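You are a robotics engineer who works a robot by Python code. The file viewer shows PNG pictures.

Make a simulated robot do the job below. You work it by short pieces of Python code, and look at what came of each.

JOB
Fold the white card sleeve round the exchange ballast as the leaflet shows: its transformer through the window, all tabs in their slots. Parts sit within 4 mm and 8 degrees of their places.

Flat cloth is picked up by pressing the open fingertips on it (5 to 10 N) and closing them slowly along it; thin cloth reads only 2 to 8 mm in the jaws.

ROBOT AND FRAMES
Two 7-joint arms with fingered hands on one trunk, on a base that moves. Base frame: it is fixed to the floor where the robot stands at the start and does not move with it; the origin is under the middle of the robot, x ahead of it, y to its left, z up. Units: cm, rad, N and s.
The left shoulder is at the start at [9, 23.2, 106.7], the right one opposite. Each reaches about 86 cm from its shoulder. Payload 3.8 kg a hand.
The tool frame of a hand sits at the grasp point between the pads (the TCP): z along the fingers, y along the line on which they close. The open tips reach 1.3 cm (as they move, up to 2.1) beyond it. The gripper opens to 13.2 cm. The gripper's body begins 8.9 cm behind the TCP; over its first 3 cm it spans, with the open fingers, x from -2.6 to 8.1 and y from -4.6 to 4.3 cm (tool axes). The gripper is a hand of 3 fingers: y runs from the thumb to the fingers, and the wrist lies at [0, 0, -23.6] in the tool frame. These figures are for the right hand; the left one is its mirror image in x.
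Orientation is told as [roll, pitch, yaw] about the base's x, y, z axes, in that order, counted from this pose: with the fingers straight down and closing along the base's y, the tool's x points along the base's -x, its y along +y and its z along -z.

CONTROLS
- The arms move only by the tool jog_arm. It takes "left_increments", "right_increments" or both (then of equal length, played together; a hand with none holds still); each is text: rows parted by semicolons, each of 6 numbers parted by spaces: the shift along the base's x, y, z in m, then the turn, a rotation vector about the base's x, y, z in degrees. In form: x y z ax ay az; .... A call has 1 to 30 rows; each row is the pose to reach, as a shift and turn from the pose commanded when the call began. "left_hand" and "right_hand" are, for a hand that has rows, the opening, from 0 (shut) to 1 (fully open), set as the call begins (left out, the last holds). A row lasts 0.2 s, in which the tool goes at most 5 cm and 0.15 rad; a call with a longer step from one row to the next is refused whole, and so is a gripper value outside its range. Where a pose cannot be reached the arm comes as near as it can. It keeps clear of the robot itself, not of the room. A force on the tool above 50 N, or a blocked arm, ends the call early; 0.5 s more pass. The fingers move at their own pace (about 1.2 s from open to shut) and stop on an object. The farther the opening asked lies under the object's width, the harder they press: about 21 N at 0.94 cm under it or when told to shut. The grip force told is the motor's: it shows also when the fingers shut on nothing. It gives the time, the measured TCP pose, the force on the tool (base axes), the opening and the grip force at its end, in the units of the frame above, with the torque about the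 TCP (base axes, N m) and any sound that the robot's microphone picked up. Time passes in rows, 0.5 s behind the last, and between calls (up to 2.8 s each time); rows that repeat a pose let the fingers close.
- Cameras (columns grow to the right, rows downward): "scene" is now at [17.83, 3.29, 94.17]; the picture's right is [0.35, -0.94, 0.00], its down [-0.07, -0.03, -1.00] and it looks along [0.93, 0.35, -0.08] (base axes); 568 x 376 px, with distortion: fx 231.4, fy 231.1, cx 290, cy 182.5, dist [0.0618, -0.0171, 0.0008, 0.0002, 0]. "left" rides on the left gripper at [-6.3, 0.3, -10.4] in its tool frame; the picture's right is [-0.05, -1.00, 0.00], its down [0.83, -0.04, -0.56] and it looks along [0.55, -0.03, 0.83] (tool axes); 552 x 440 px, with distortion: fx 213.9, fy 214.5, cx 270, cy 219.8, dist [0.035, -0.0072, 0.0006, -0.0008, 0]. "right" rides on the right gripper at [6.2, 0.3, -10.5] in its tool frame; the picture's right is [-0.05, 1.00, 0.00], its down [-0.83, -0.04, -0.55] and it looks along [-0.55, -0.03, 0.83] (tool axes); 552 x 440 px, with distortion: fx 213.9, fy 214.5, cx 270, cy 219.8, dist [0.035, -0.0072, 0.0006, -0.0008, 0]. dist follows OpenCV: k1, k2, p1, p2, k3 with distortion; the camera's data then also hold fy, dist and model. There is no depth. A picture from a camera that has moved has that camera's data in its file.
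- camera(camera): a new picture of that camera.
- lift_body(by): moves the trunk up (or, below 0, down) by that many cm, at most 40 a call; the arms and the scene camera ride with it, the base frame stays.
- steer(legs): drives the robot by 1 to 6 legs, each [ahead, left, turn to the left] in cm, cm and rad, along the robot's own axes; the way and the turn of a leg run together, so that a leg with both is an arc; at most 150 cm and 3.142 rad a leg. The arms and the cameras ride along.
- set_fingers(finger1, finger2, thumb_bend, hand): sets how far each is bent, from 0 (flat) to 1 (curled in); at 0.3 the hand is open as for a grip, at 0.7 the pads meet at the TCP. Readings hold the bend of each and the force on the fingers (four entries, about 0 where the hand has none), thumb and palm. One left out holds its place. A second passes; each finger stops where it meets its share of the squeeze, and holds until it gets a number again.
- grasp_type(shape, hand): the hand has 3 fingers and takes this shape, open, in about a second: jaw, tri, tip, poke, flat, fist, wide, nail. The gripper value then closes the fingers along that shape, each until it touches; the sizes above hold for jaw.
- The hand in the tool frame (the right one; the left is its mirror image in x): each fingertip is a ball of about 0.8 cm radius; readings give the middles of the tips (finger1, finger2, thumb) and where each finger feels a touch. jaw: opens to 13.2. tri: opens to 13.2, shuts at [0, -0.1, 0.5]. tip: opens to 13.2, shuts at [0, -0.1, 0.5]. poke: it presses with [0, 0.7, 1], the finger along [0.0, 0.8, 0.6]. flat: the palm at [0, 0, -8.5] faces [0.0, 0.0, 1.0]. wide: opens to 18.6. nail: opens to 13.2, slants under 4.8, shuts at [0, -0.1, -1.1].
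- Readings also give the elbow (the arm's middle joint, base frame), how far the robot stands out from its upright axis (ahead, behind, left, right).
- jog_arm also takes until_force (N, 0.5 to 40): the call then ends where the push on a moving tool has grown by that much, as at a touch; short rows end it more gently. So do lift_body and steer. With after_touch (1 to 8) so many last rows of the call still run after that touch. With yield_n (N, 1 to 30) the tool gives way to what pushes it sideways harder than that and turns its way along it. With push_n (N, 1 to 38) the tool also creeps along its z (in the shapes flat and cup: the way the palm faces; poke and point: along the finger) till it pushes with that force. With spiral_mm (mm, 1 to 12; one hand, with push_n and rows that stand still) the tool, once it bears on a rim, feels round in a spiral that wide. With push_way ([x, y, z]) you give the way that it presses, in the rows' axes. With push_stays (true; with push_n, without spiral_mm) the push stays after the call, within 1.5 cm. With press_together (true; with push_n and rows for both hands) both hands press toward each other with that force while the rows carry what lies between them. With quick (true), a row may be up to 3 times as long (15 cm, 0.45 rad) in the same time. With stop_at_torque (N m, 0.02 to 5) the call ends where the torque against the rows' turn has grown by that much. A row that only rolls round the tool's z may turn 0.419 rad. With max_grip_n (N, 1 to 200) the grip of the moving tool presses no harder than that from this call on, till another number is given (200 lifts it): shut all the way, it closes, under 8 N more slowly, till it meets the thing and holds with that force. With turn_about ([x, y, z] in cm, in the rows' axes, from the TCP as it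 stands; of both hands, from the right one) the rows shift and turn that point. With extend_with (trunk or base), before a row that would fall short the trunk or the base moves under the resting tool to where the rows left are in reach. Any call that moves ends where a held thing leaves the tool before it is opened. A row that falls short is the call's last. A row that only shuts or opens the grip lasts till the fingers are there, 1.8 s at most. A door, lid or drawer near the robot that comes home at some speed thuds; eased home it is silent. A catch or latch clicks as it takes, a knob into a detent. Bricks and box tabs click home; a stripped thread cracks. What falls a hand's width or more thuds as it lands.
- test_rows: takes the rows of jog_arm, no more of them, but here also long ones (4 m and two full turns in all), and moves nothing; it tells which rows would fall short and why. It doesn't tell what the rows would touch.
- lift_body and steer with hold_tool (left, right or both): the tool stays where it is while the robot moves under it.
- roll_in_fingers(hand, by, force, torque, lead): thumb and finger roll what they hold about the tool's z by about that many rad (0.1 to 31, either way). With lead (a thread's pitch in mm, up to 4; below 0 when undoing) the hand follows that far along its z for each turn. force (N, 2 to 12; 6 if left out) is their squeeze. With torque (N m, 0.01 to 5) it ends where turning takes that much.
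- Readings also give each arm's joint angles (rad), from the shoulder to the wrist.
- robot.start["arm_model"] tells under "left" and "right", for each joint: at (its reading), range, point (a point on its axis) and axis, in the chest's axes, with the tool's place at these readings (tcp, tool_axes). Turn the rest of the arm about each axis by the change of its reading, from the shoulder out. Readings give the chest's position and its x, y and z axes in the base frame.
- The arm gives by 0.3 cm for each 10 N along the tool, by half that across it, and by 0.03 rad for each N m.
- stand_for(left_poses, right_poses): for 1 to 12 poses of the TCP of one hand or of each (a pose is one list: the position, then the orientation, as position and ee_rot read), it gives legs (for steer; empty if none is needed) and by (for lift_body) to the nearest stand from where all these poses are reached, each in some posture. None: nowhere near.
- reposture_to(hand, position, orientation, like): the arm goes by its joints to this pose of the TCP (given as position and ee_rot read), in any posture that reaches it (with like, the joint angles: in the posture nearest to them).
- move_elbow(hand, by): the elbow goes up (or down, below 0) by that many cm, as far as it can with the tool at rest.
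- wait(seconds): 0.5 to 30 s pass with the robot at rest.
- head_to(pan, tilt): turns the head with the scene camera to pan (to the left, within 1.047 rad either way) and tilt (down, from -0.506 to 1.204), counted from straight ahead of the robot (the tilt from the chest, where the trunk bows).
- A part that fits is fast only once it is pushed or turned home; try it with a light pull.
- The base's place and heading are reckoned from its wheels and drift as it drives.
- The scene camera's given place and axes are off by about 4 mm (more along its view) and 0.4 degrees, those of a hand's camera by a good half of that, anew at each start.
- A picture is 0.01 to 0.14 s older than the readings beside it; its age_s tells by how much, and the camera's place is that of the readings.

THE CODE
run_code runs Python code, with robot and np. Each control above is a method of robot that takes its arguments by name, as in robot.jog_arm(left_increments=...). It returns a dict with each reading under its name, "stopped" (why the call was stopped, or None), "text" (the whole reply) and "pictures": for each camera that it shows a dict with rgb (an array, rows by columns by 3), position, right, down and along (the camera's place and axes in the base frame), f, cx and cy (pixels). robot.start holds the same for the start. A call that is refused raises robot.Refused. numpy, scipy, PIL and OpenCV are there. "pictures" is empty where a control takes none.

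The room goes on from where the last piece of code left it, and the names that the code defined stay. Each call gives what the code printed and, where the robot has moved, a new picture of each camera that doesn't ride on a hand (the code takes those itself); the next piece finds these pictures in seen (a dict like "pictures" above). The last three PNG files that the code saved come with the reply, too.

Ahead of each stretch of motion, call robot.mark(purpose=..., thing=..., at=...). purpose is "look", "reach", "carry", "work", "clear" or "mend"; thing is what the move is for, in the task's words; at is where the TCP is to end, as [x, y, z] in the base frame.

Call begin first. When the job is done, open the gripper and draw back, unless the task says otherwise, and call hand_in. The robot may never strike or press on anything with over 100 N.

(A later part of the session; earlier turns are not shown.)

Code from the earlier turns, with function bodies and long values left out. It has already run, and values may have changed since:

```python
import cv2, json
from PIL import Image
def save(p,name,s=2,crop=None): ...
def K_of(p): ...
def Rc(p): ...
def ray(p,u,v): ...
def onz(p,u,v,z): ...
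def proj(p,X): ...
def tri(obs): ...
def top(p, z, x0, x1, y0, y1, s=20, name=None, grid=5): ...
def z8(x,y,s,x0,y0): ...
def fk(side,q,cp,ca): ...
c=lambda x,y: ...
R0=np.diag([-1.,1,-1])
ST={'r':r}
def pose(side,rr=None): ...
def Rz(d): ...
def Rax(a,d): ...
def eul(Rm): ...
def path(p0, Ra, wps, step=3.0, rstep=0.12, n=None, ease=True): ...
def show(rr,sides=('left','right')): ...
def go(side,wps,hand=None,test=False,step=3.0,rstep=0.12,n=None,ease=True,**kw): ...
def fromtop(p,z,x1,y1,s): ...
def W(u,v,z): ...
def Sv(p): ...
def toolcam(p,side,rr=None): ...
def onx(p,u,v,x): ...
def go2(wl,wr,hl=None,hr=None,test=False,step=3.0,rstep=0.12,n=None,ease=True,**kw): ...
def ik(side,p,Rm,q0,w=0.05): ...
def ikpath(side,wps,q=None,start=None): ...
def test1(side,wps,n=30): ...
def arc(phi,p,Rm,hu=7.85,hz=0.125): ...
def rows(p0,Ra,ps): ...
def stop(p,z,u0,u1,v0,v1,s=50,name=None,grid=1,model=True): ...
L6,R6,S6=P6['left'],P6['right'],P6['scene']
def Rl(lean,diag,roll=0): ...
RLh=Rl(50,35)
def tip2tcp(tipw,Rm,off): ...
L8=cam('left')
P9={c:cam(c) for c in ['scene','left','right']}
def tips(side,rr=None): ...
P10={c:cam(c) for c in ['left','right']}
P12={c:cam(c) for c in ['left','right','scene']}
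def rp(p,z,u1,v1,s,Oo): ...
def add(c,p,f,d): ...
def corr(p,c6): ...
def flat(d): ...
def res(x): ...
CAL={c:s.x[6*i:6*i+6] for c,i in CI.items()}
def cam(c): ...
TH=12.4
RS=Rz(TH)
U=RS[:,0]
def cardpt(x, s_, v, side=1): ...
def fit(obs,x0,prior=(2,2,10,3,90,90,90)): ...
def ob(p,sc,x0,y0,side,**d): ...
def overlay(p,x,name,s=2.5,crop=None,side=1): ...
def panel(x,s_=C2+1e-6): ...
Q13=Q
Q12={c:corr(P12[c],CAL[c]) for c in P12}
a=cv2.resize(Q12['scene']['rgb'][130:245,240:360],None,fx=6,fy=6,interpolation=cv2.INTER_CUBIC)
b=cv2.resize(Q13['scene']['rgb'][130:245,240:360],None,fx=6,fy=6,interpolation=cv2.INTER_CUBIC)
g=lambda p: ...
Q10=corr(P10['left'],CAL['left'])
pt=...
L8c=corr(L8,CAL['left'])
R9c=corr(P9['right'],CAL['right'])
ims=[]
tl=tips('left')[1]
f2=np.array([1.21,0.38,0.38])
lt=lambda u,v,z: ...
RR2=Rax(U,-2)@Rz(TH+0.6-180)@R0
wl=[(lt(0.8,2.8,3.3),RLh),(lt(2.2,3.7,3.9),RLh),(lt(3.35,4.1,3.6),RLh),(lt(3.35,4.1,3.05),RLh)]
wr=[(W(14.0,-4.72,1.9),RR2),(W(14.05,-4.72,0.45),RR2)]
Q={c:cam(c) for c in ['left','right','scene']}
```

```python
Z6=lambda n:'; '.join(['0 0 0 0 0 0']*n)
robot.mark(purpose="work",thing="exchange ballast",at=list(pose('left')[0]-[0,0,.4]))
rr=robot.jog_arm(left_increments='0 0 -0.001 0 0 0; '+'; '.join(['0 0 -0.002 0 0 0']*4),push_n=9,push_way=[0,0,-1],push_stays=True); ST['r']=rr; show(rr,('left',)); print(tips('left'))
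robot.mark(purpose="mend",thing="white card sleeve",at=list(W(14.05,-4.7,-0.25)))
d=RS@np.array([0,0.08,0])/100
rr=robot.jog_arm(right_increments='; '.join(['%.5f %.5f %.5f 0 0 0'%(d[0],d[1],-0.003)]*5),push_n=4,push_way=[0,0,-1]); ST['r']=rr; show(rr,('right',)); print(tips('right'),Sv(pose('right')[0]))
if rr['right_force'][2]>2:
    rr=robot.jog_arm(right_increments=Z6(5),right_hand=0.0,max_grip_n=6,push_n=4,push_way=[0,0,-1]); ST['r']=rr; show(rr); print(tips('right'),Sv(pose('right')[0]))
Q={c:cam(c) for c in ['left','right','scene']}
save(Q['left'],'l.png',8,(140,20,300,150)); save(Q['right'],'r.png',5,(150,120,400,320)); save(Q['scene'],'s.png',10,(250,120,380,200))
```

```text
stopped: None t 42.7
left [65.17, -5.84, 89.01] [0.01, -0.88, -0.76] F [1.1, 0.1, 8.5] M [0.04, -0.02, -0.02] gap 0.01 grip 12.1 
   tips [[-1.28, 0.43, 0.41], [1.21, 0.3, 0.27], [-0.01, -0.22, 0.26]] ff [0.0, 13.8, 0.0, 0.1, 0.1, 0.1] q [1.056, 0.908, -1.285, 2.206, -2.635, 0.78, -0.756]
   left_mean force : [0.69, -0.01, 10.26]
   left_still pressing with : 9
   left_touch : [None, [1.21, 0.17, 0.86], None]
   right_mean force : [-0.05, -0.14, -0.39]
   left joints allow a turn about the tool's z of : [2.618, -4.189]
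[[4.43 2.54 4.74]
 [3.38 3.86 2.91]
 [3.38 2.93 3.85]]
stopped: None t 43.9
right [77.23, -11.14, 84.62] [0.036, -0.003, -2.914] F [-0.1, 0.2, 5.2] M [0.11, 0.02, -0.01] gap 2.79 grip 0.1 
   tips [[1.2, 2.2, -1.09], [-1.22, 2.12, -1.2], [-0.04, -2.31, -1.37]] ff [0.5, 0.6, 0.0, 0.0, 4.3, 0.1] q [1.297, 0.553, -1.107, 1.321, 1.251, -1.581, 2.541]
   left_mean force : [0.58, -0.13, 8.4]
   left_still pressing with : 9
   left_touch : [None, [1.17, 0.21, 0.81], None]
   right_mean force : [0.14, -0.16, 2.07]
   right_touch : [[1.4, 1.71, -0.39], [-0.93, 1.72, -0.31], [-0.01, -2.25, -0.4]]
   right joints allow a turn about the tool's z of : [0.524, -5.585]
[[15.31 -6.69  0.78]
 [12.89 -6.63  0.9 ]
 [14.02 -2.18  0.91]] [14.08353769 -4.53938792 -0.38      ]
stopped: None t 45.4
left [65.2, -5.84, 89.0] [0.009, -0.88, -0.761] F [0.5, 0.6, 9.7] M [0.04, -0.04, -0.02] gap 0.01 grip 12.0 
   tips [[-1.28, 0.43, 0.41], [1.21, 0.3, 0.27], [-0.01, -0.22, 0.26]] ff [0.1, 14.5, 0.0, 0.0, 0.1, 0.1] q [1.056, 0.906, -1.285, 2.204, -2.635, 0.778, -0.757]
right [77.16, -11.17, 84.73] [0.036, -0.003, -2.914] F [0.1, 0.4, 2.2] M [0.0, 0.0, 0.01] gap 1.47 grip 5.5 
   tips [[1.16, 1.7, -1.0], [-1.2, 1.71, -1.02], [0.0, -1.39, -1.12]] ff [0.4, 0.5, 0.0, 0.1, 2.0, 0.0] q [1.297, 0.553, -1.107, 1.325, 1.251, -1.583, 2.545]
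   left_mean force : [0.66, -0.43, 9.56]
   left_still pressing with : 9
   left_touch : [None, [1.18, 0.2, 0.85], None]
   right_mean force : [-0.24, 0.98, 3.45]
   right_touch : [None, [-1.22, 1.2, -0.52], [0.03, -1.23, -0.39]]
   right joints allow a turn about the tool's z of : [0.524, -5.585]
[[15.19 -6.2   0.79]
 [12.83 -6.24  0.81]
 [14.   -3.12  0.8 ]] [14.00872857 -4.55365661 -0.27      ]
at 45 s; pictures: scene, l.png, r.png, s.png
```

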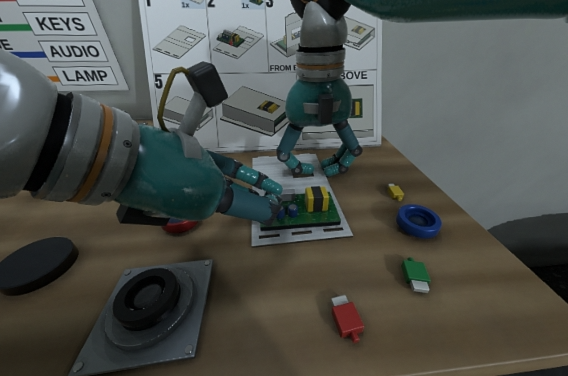

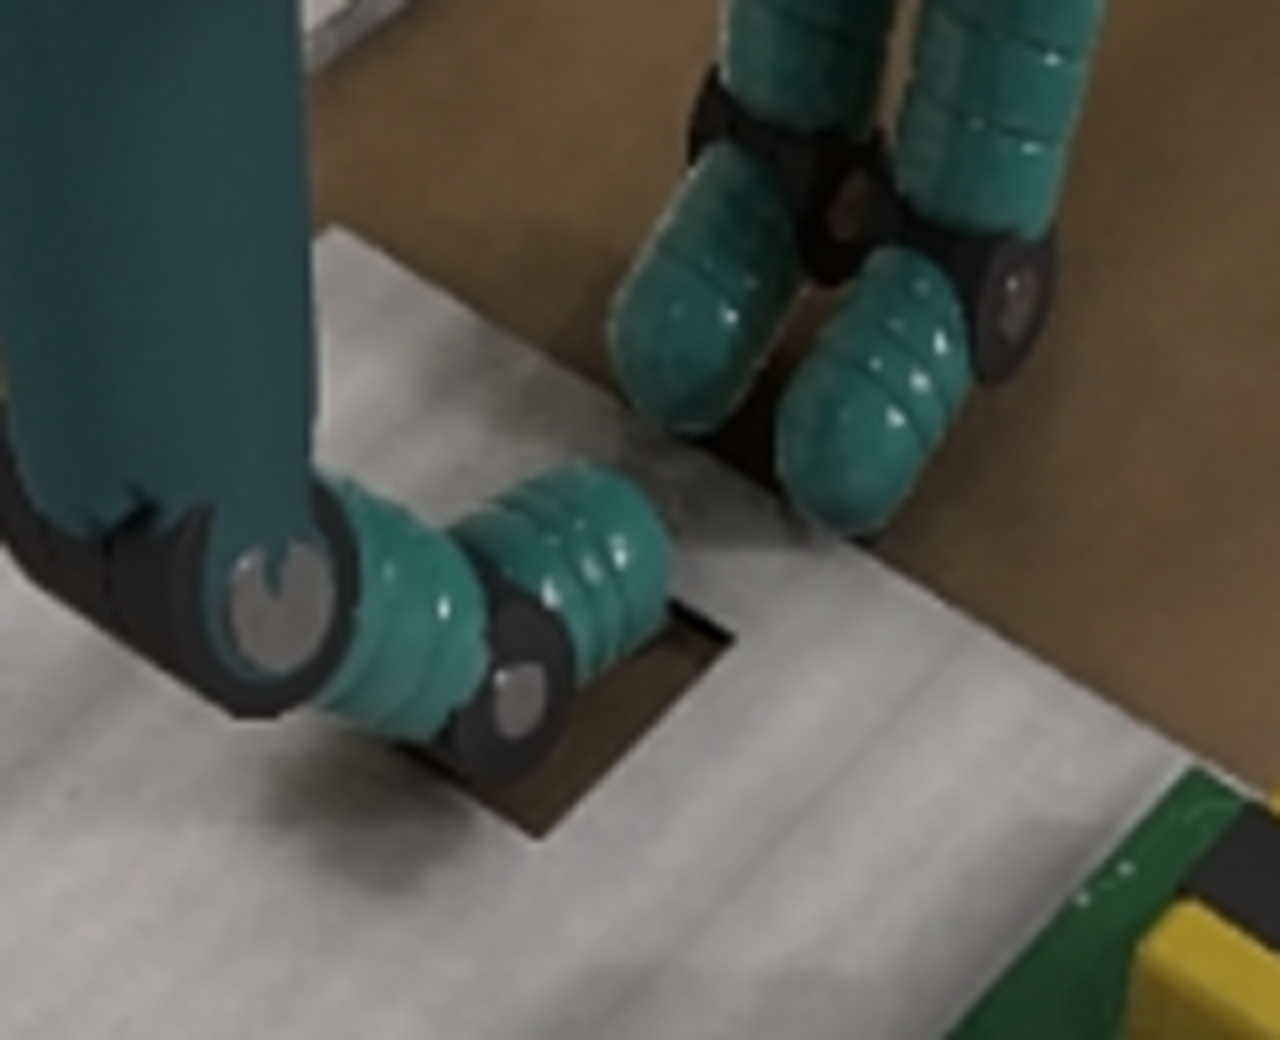

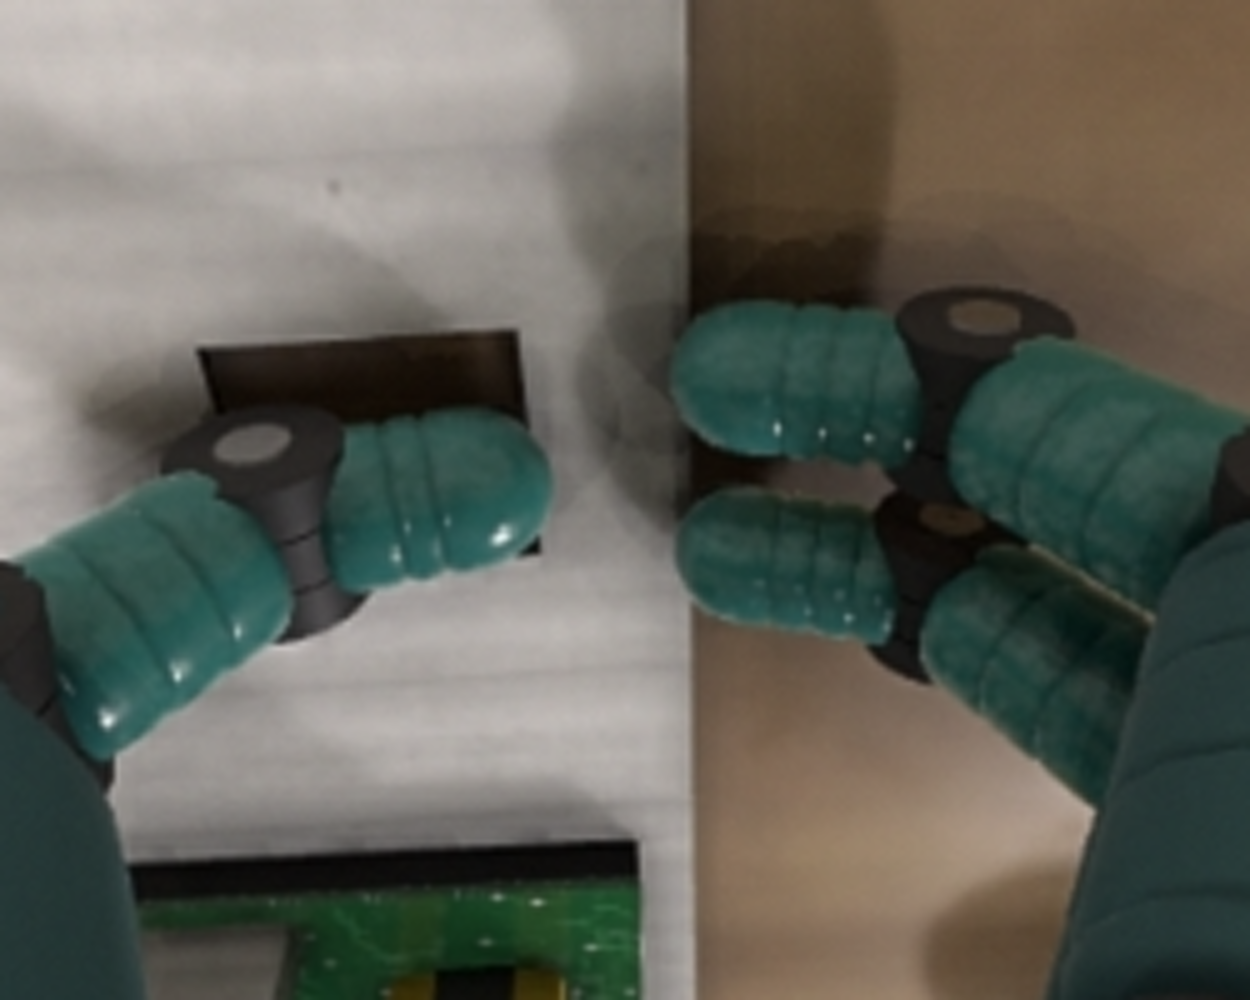

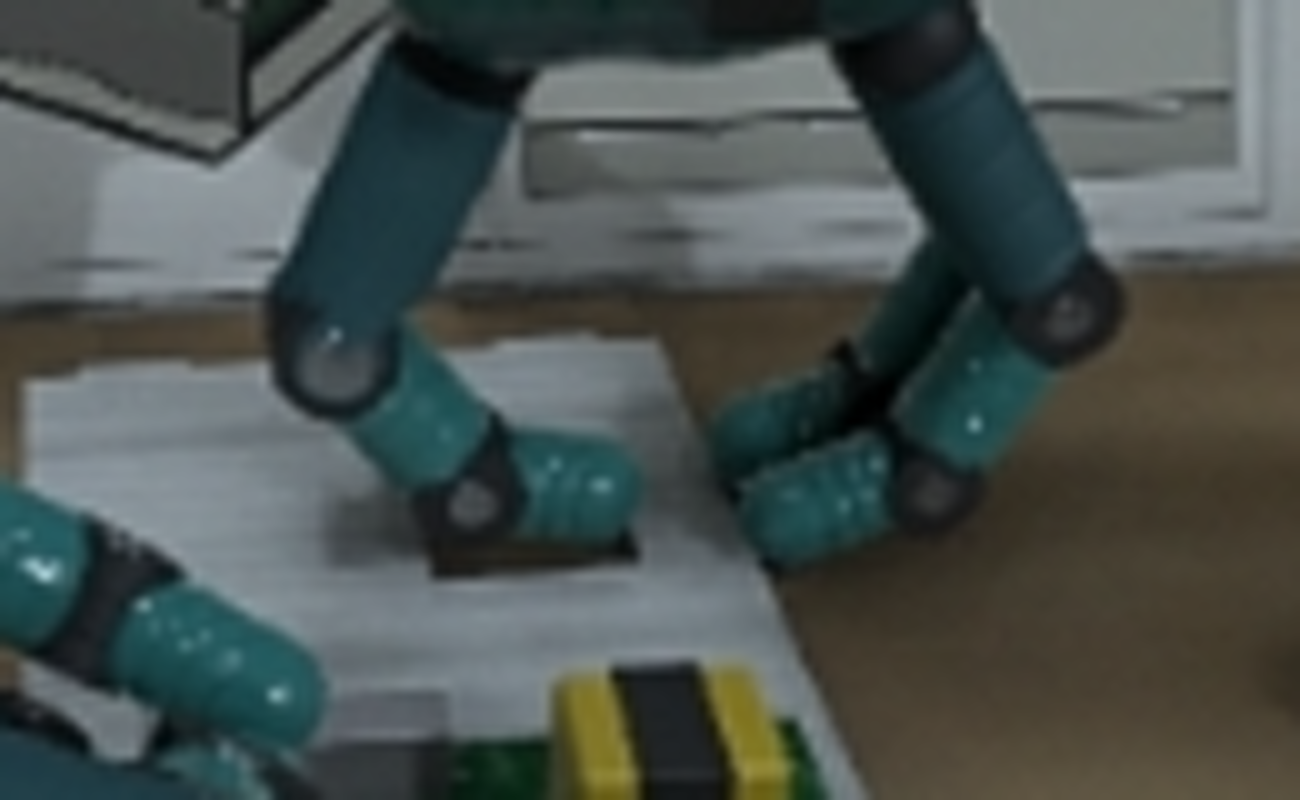

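```python
p,Ra=pose('right'); H=W(14,-3.4,0)
ps=[(H+Rax(U,-a)@(p-H),Rax(U,-a)@Ra) for a in (0,0,1,2.5,4,5,5,5)]
rr=robot.jog_arm(right_increments=rows(p,Ra,ps),right_hand=0.0,max_grip_n=9,push_n=3,push_way=[0,0,-1]); ST['r']=rr; show(rr); print(tips('right'),Sv(pose('right')[0]))
Q={c:cam(c) for c in ['left','right','scene']}
save(Q['left'],'l.png',8,(140,20,300,150)); save(Q['right'],'r.png',5,(150,120,400,320)); save(Q['scene'],'s.png',10,(250,120,380,200))
```

```text
stopped: None t 47.4
left [65.2, -5.84, 89.0] [0.009, -0.88, -0.762] F [0.5, 0.3, 8.0] M [0.04, 0.01, 0.01] gap 0.01 grip 11.9 
   tips [[-1.28, 0.43, 0.41], [1.21, 0.3, 0.27], [-0.01, -0.22, 0.26]] ff [0.0, 14.0, 0.0, 0.0, 0.0, 0.0] q [1.056, 0.906, -1.285, 2.204, -2.635, 0.778, -0.756]
right [77.2, -11.17, 84.6] [0.116, -0.007, -2.915] F [0.7, 1.0, 3.9] M [0.1, 0.04, 0.02] gap 1.4 grip 8.8 
   tips [[1.13, 1.66, -1.07], [-1.18, 1.62, -1.17], [-0.02, -1.26, -1.28]] ff [3.4, 3.1, 0.0, 0.0, 9.8, 0.1] q [1.33, 0.513, -1.143, 1.288, 1.225, -1.632, 2.562]
   left_mean force : [-0.02, 0.09, 8.72]
   left_still pressing with : 9
   left_touch : [None, [1.22, 0.26, 0.81], None]
   right_mean force : [0.12, 0.5, 3.45]
   right_touch : [[1.14, 1.18, -0.43], [-1.34, 1.11, -0.34], [0.12, -0.88, -0.43]]
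   right joints allow a turn about the tool's z of : [0.698, -5.585]
[[15.2  -6.08  0.85]
 [12.89 -6.05  0.96]
 [14.02 -3.16  0.73]] [14.04779546 -4.56224603 -0.4       ]
at 47 s; pictures: scene, l.png, r.png, s.png
```

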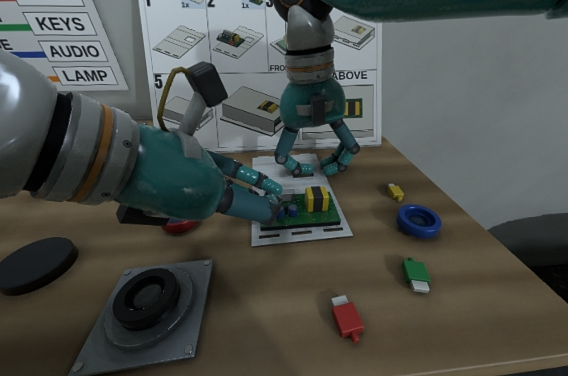

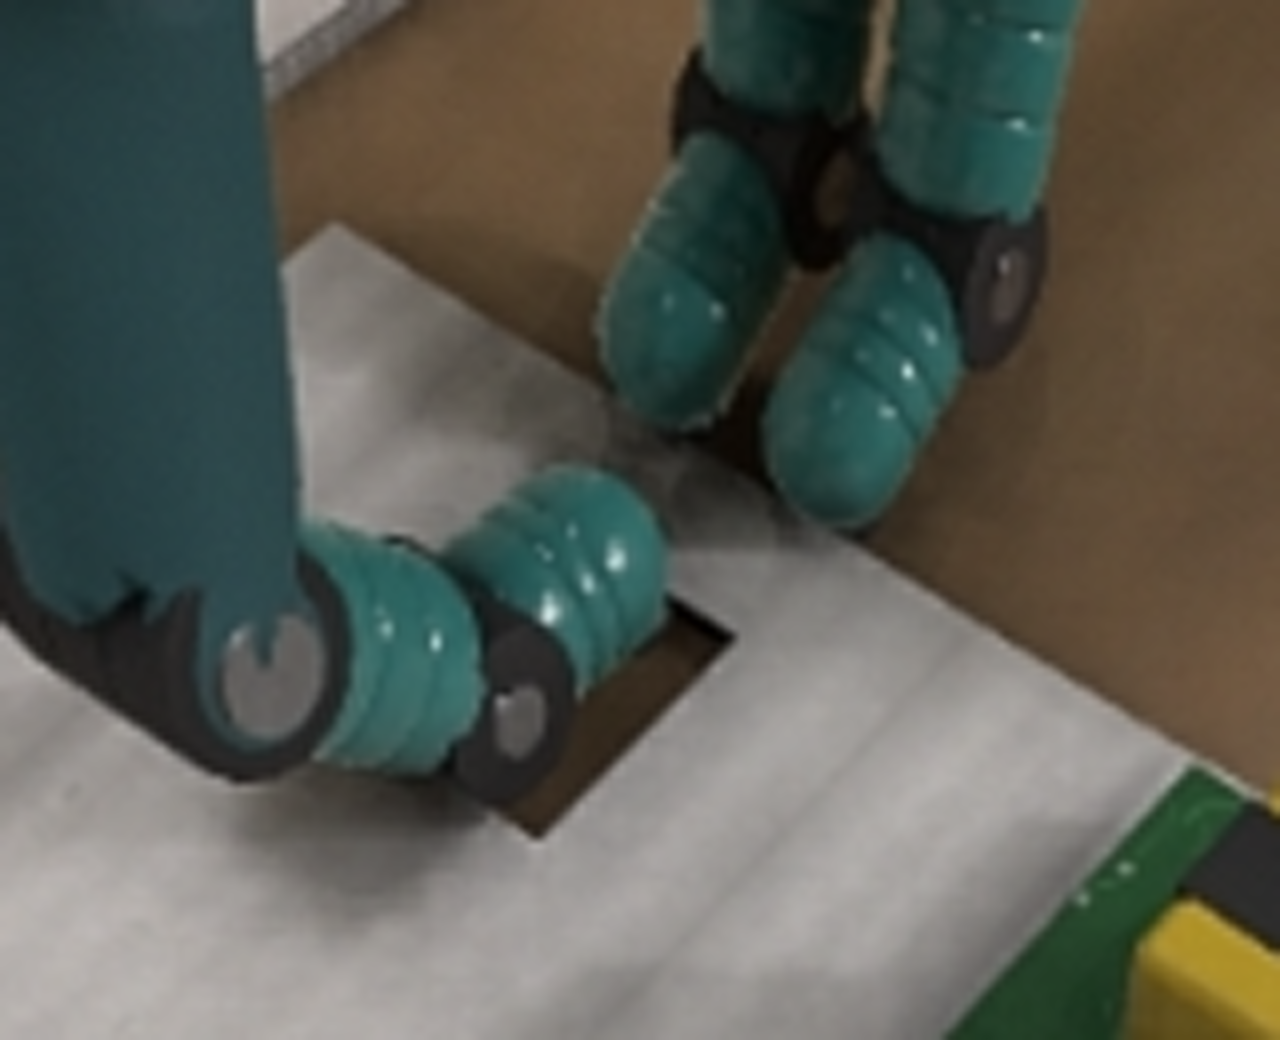

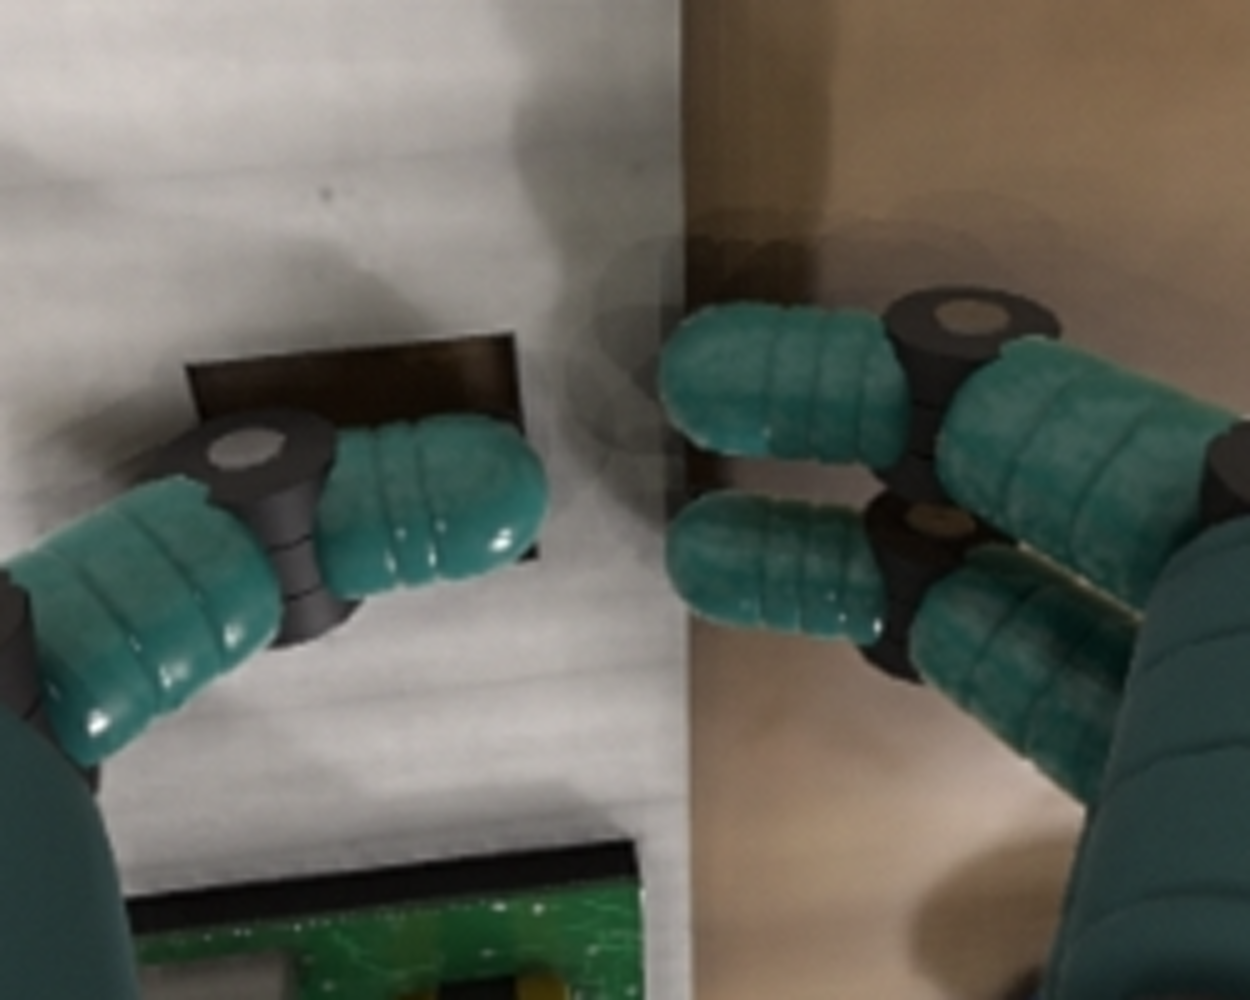

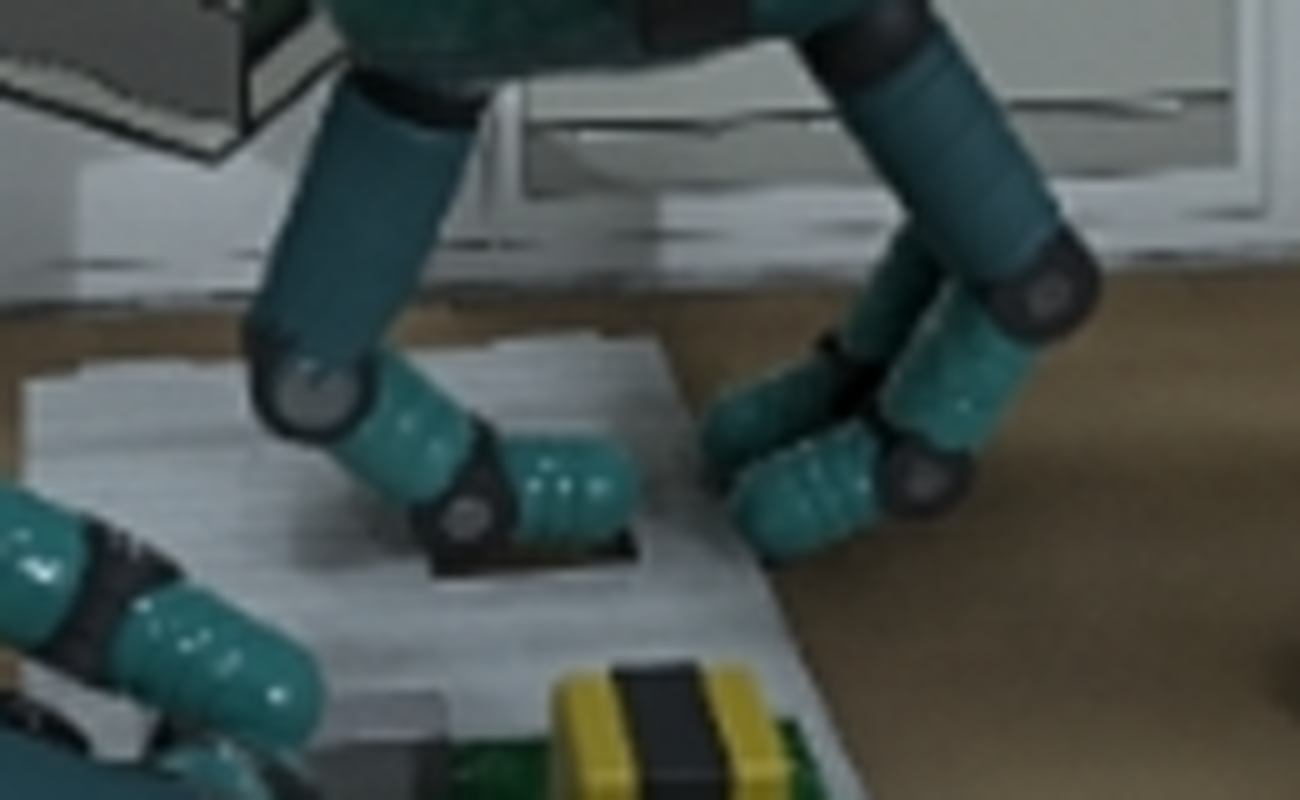

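```python
p,Ra=pose('right'); H=W(14,-3.4,0)
ps=[(H+Rax(U,a)@(p-H),Rax(U,a)@Ra) for a in (0,1.5,3.2,3.2,3.2)]
rr=robot.jog_arm(right_increments=rows(p,Ra,ps),right_hand=0.0,max_grip_n=4,push_n=5,push_way=[0,0,-1]); ST['r']=rr; show(rr,('right',)); print(tips('right'),Sv(pose('right')[0]))
rr=robot.jog_arm(right_increments=Z6(4),right_hand=0.0,max_grip_n=14,push_n=4,push_way=[0,0,-1]); ST['r']=rr; show(rr,('right',)); print(tips('right'),Sv(pose('right')[0]))
Q={c:cam(c) for c in ['left','right','scene']}
save(Q['left'],'l.png',8,(140,20,300,150)); save(Q['right'],'r.png',5,(150,120,400,320)); stop(Q['left'],0.21,-1,21,-7,7,55,'l2.png');
```

```text
stopped: None t 48.7
right [77.21, -11.22, 84.56] [0.067, -0.005, -2.915] F [-1.4, -0.1, 5.0] M [-0.01, -0.03, 0.0] gap 1.45 grip 3.9 
   tips [[1.13, 1.66, -1.07], [-1.18, 1.62, -1.17], [0.04, -1.4, -1.38]] ff [2.4, 2.2, 0.0, 0.1, 6.0, 0.1] q [1.307, 0.536, -1.119, 1.307, 1.239, -1.606, 2.546]
   left_mean force : [0.52, -0.35, 9.09]
   left_still pressing with : 9
   left_touch : [None, [1.27, 0.24, 0.82], None]
   right_mean force : [0.44, 0.26, 5.77]
   right_touch : [[1.13, 1.01, -0.51], [-1.27, 1.07, -0.47], [-0.04, -0.91, -0.42]]
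   right joints allow a turn about the tool's z of : [0.524, -5.585]
[[15.2  -6.19  0.73]
 [12.89 -6.16  0.84]
 [14.08 -3.12  0.84]] [14.04682541 -4.61322699 -0.44      ]
stopped: None t 49.7
right [77.21, -11.2, 84.57] [0.067, -0.005, -2.915] F [-0.3, 1.6, 4.4] M [0.0, 0.01, 0.03] gap 1.41 grip 14.2 
   tips [[1.13, 1.66, -1.07], [-1.18, 1.62, -1.17], [0.0, -1.37, -1.26]] ff [5.8, 5.7, 0.1, 0.0, 12.4, 0.0] q [1.309, 0.536, -1.119, 1.309, 1.239, -1.606, 2.546]
   left_mean force : [0.32, -0.32, 8.74]
   left_still pressing with : 9
   left_touch : [None, [1.27, 0.18, 0.72], None]
   right_mean force : [-0.21, 0.24, 4.15]
   right_touch : [[1.08, 1.14, -0.37], [-1.18, 1.09, -0.41], [-0.05, -0.79, -0.35]]
   right joints allow a turn about the tool's z of : [0.524, -5.585]
[[15.2  -6.17  0.74]
 [12.89 -6.14  0.85]
 [14.04 -3.14  0.74]] [14.05112012 -4.59369355 -0.43      ]
at 50 s; pictures: scene, l.png, r.png, l2.png
```

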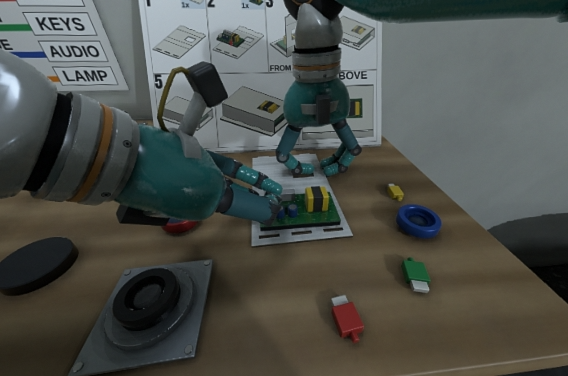

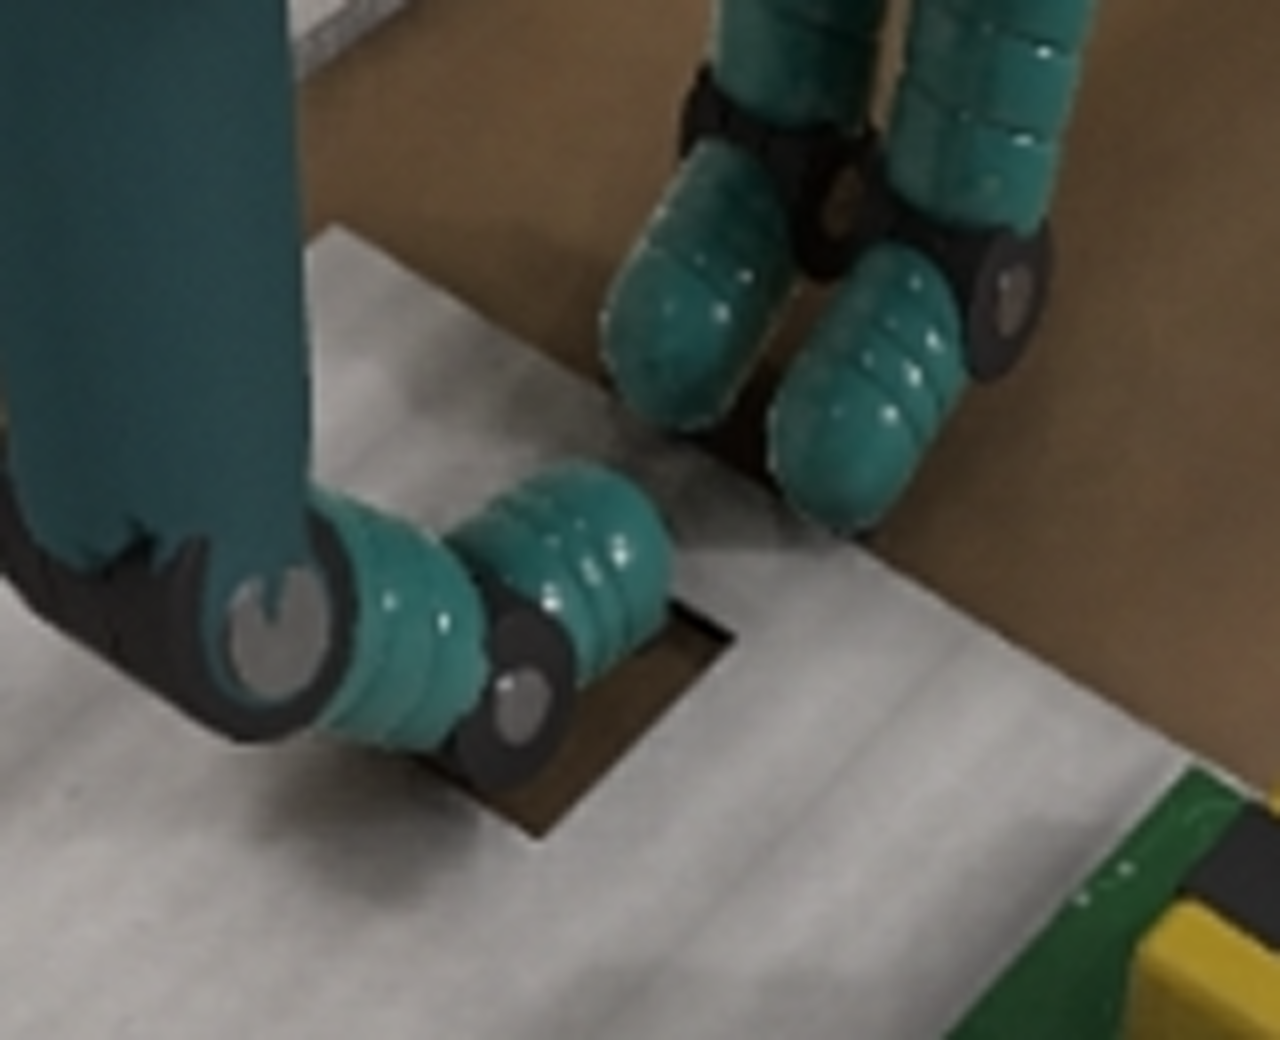

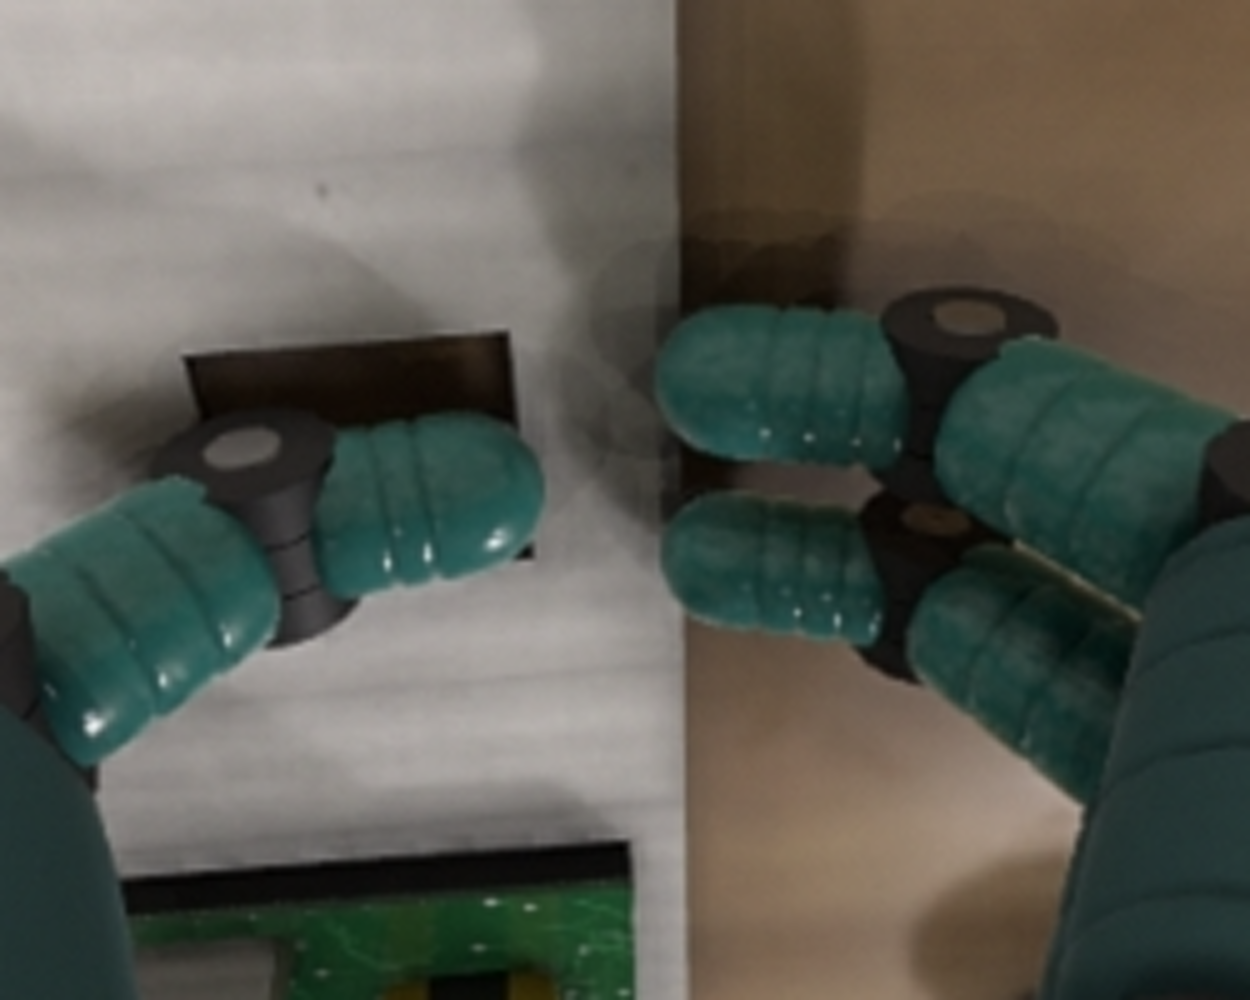

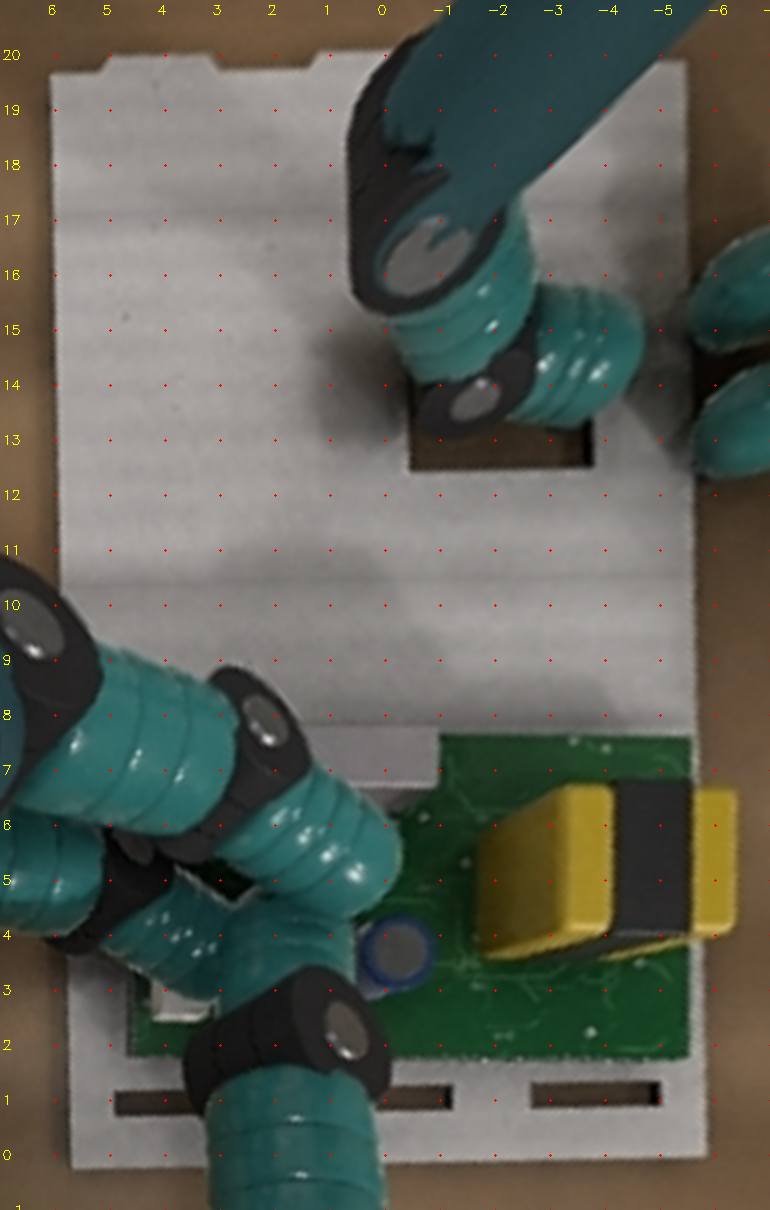

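```python
xc=np.array([-0.12,-0.08,1.0,0,0,0,0])
p,Ra=pose('right'); o0,Rp0=panel(xc); loc=Rp0.T@(p+[0,0,0.08]-o0); Rloc=Rp0.T@Ra; print(loc)
def gp(a1,a2,dr=0,dv=0):
    x=xc.copy(); x[3:6]=0,a1,a2; o,Rp=panel(x); return o+Rp@(loc+[dr,dv,0]),Rp@Rloc
cmd=p-[0,0,0.15]
ps=[gp(a,min(.55*a,9)) for a in (0.5,2,4.5,7.5,10.5,13.5,15.5,15.5,15.5,15.5)]
robot.mark(purpose="work",thing="white card sleeve",at=list(gp(55,9)[0]))
rr=robot.jog_arm(right_increments=rows(cmd,Ra,ps)); ST['r']=rr; show(rr); print(tips('right'),Sv(pose('right')[0]),Sv(ps[-1][0]))
CM=ps[-1]
if 'right_mean force' in rr: print('panel-frame force',panel([*xc[:3],0,15.5,8.5,0])[1].T@np.array(rr['right_mean force']))
Q={c:cam(c) for c in ['left','right','scene']}
x=xc.copy(); x[4:6]=15.5,8.5
overlay(Q['left'],x,'l.png'); overlay(Q['right'],x,'r.png'); overlay(Q['scene'],x,'s.png',7,(220,90,400,250))
```

```text
[ 3.39018598 -4.76032624 -0.455     ]
stopped: None t 51.8
left [65.18, -5.84, 89.0] [0.01, -0.882, -0.761] F [0.7, -1.0, 8.8] M [0.01, -0.04, 0.01] gap 0.01 grip 12.2 
   tips [[-1.28, 0.43, 0.41], [1.21, 0.3, 0.27], [-0.01, -0.22, 0.26]] ff [0.0, 14.1, 0.0, 0.0, 0.0, 0.1] q [1.054, 0.906, -1.285, 2.206, -2.637, 0.778, -0.756]
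right [77.08, -11.28, 86.86] [0.061, 0.416, -2.918] F [-1.5, 0.8, -0.8] M [-0.05, 0.02, 0.12] gap 1.28 grip 14.0 
   tips [[1.13, 1.66, -1.07], [-1.18, 1.62, -1.17], [0.06, -1.35, -1.11]] ff [4.7, 5.8, 0.1, 0.0, 10.4, 0.0] q [1.232, 0.681, -1.162, 1.78, 0.848, -1.522, 2.892]
   left_mean force : [1.0, -0.83, 8.57]
   left_still pressing with : 9
   left_touch : [None, [1.23, 0.18, 0.79], None]
   right_mean force : [-0.72, 0.27, -1.56]
   right_touch : [[1.02, 1.05, -0.42], [-1.3, 1.02, -0.35], [0.16, -0.74, -0.34]]
   right joints allow a turn about the tool's z of : [1.222, -6.283]
[[14.48 -6.23  3.39]
 [12.33 -6.2   2.54]
 [13.54 -3.23  2.82]] [13.9069739  -4.64391174  1.86      ] [13.84450132 -4.59730009  1.79122572]
panel-frame force [-1.21719285  0.42950798 -1.16570342]
at 52 s; pictures: scene, l.png, r.png, s.png
```

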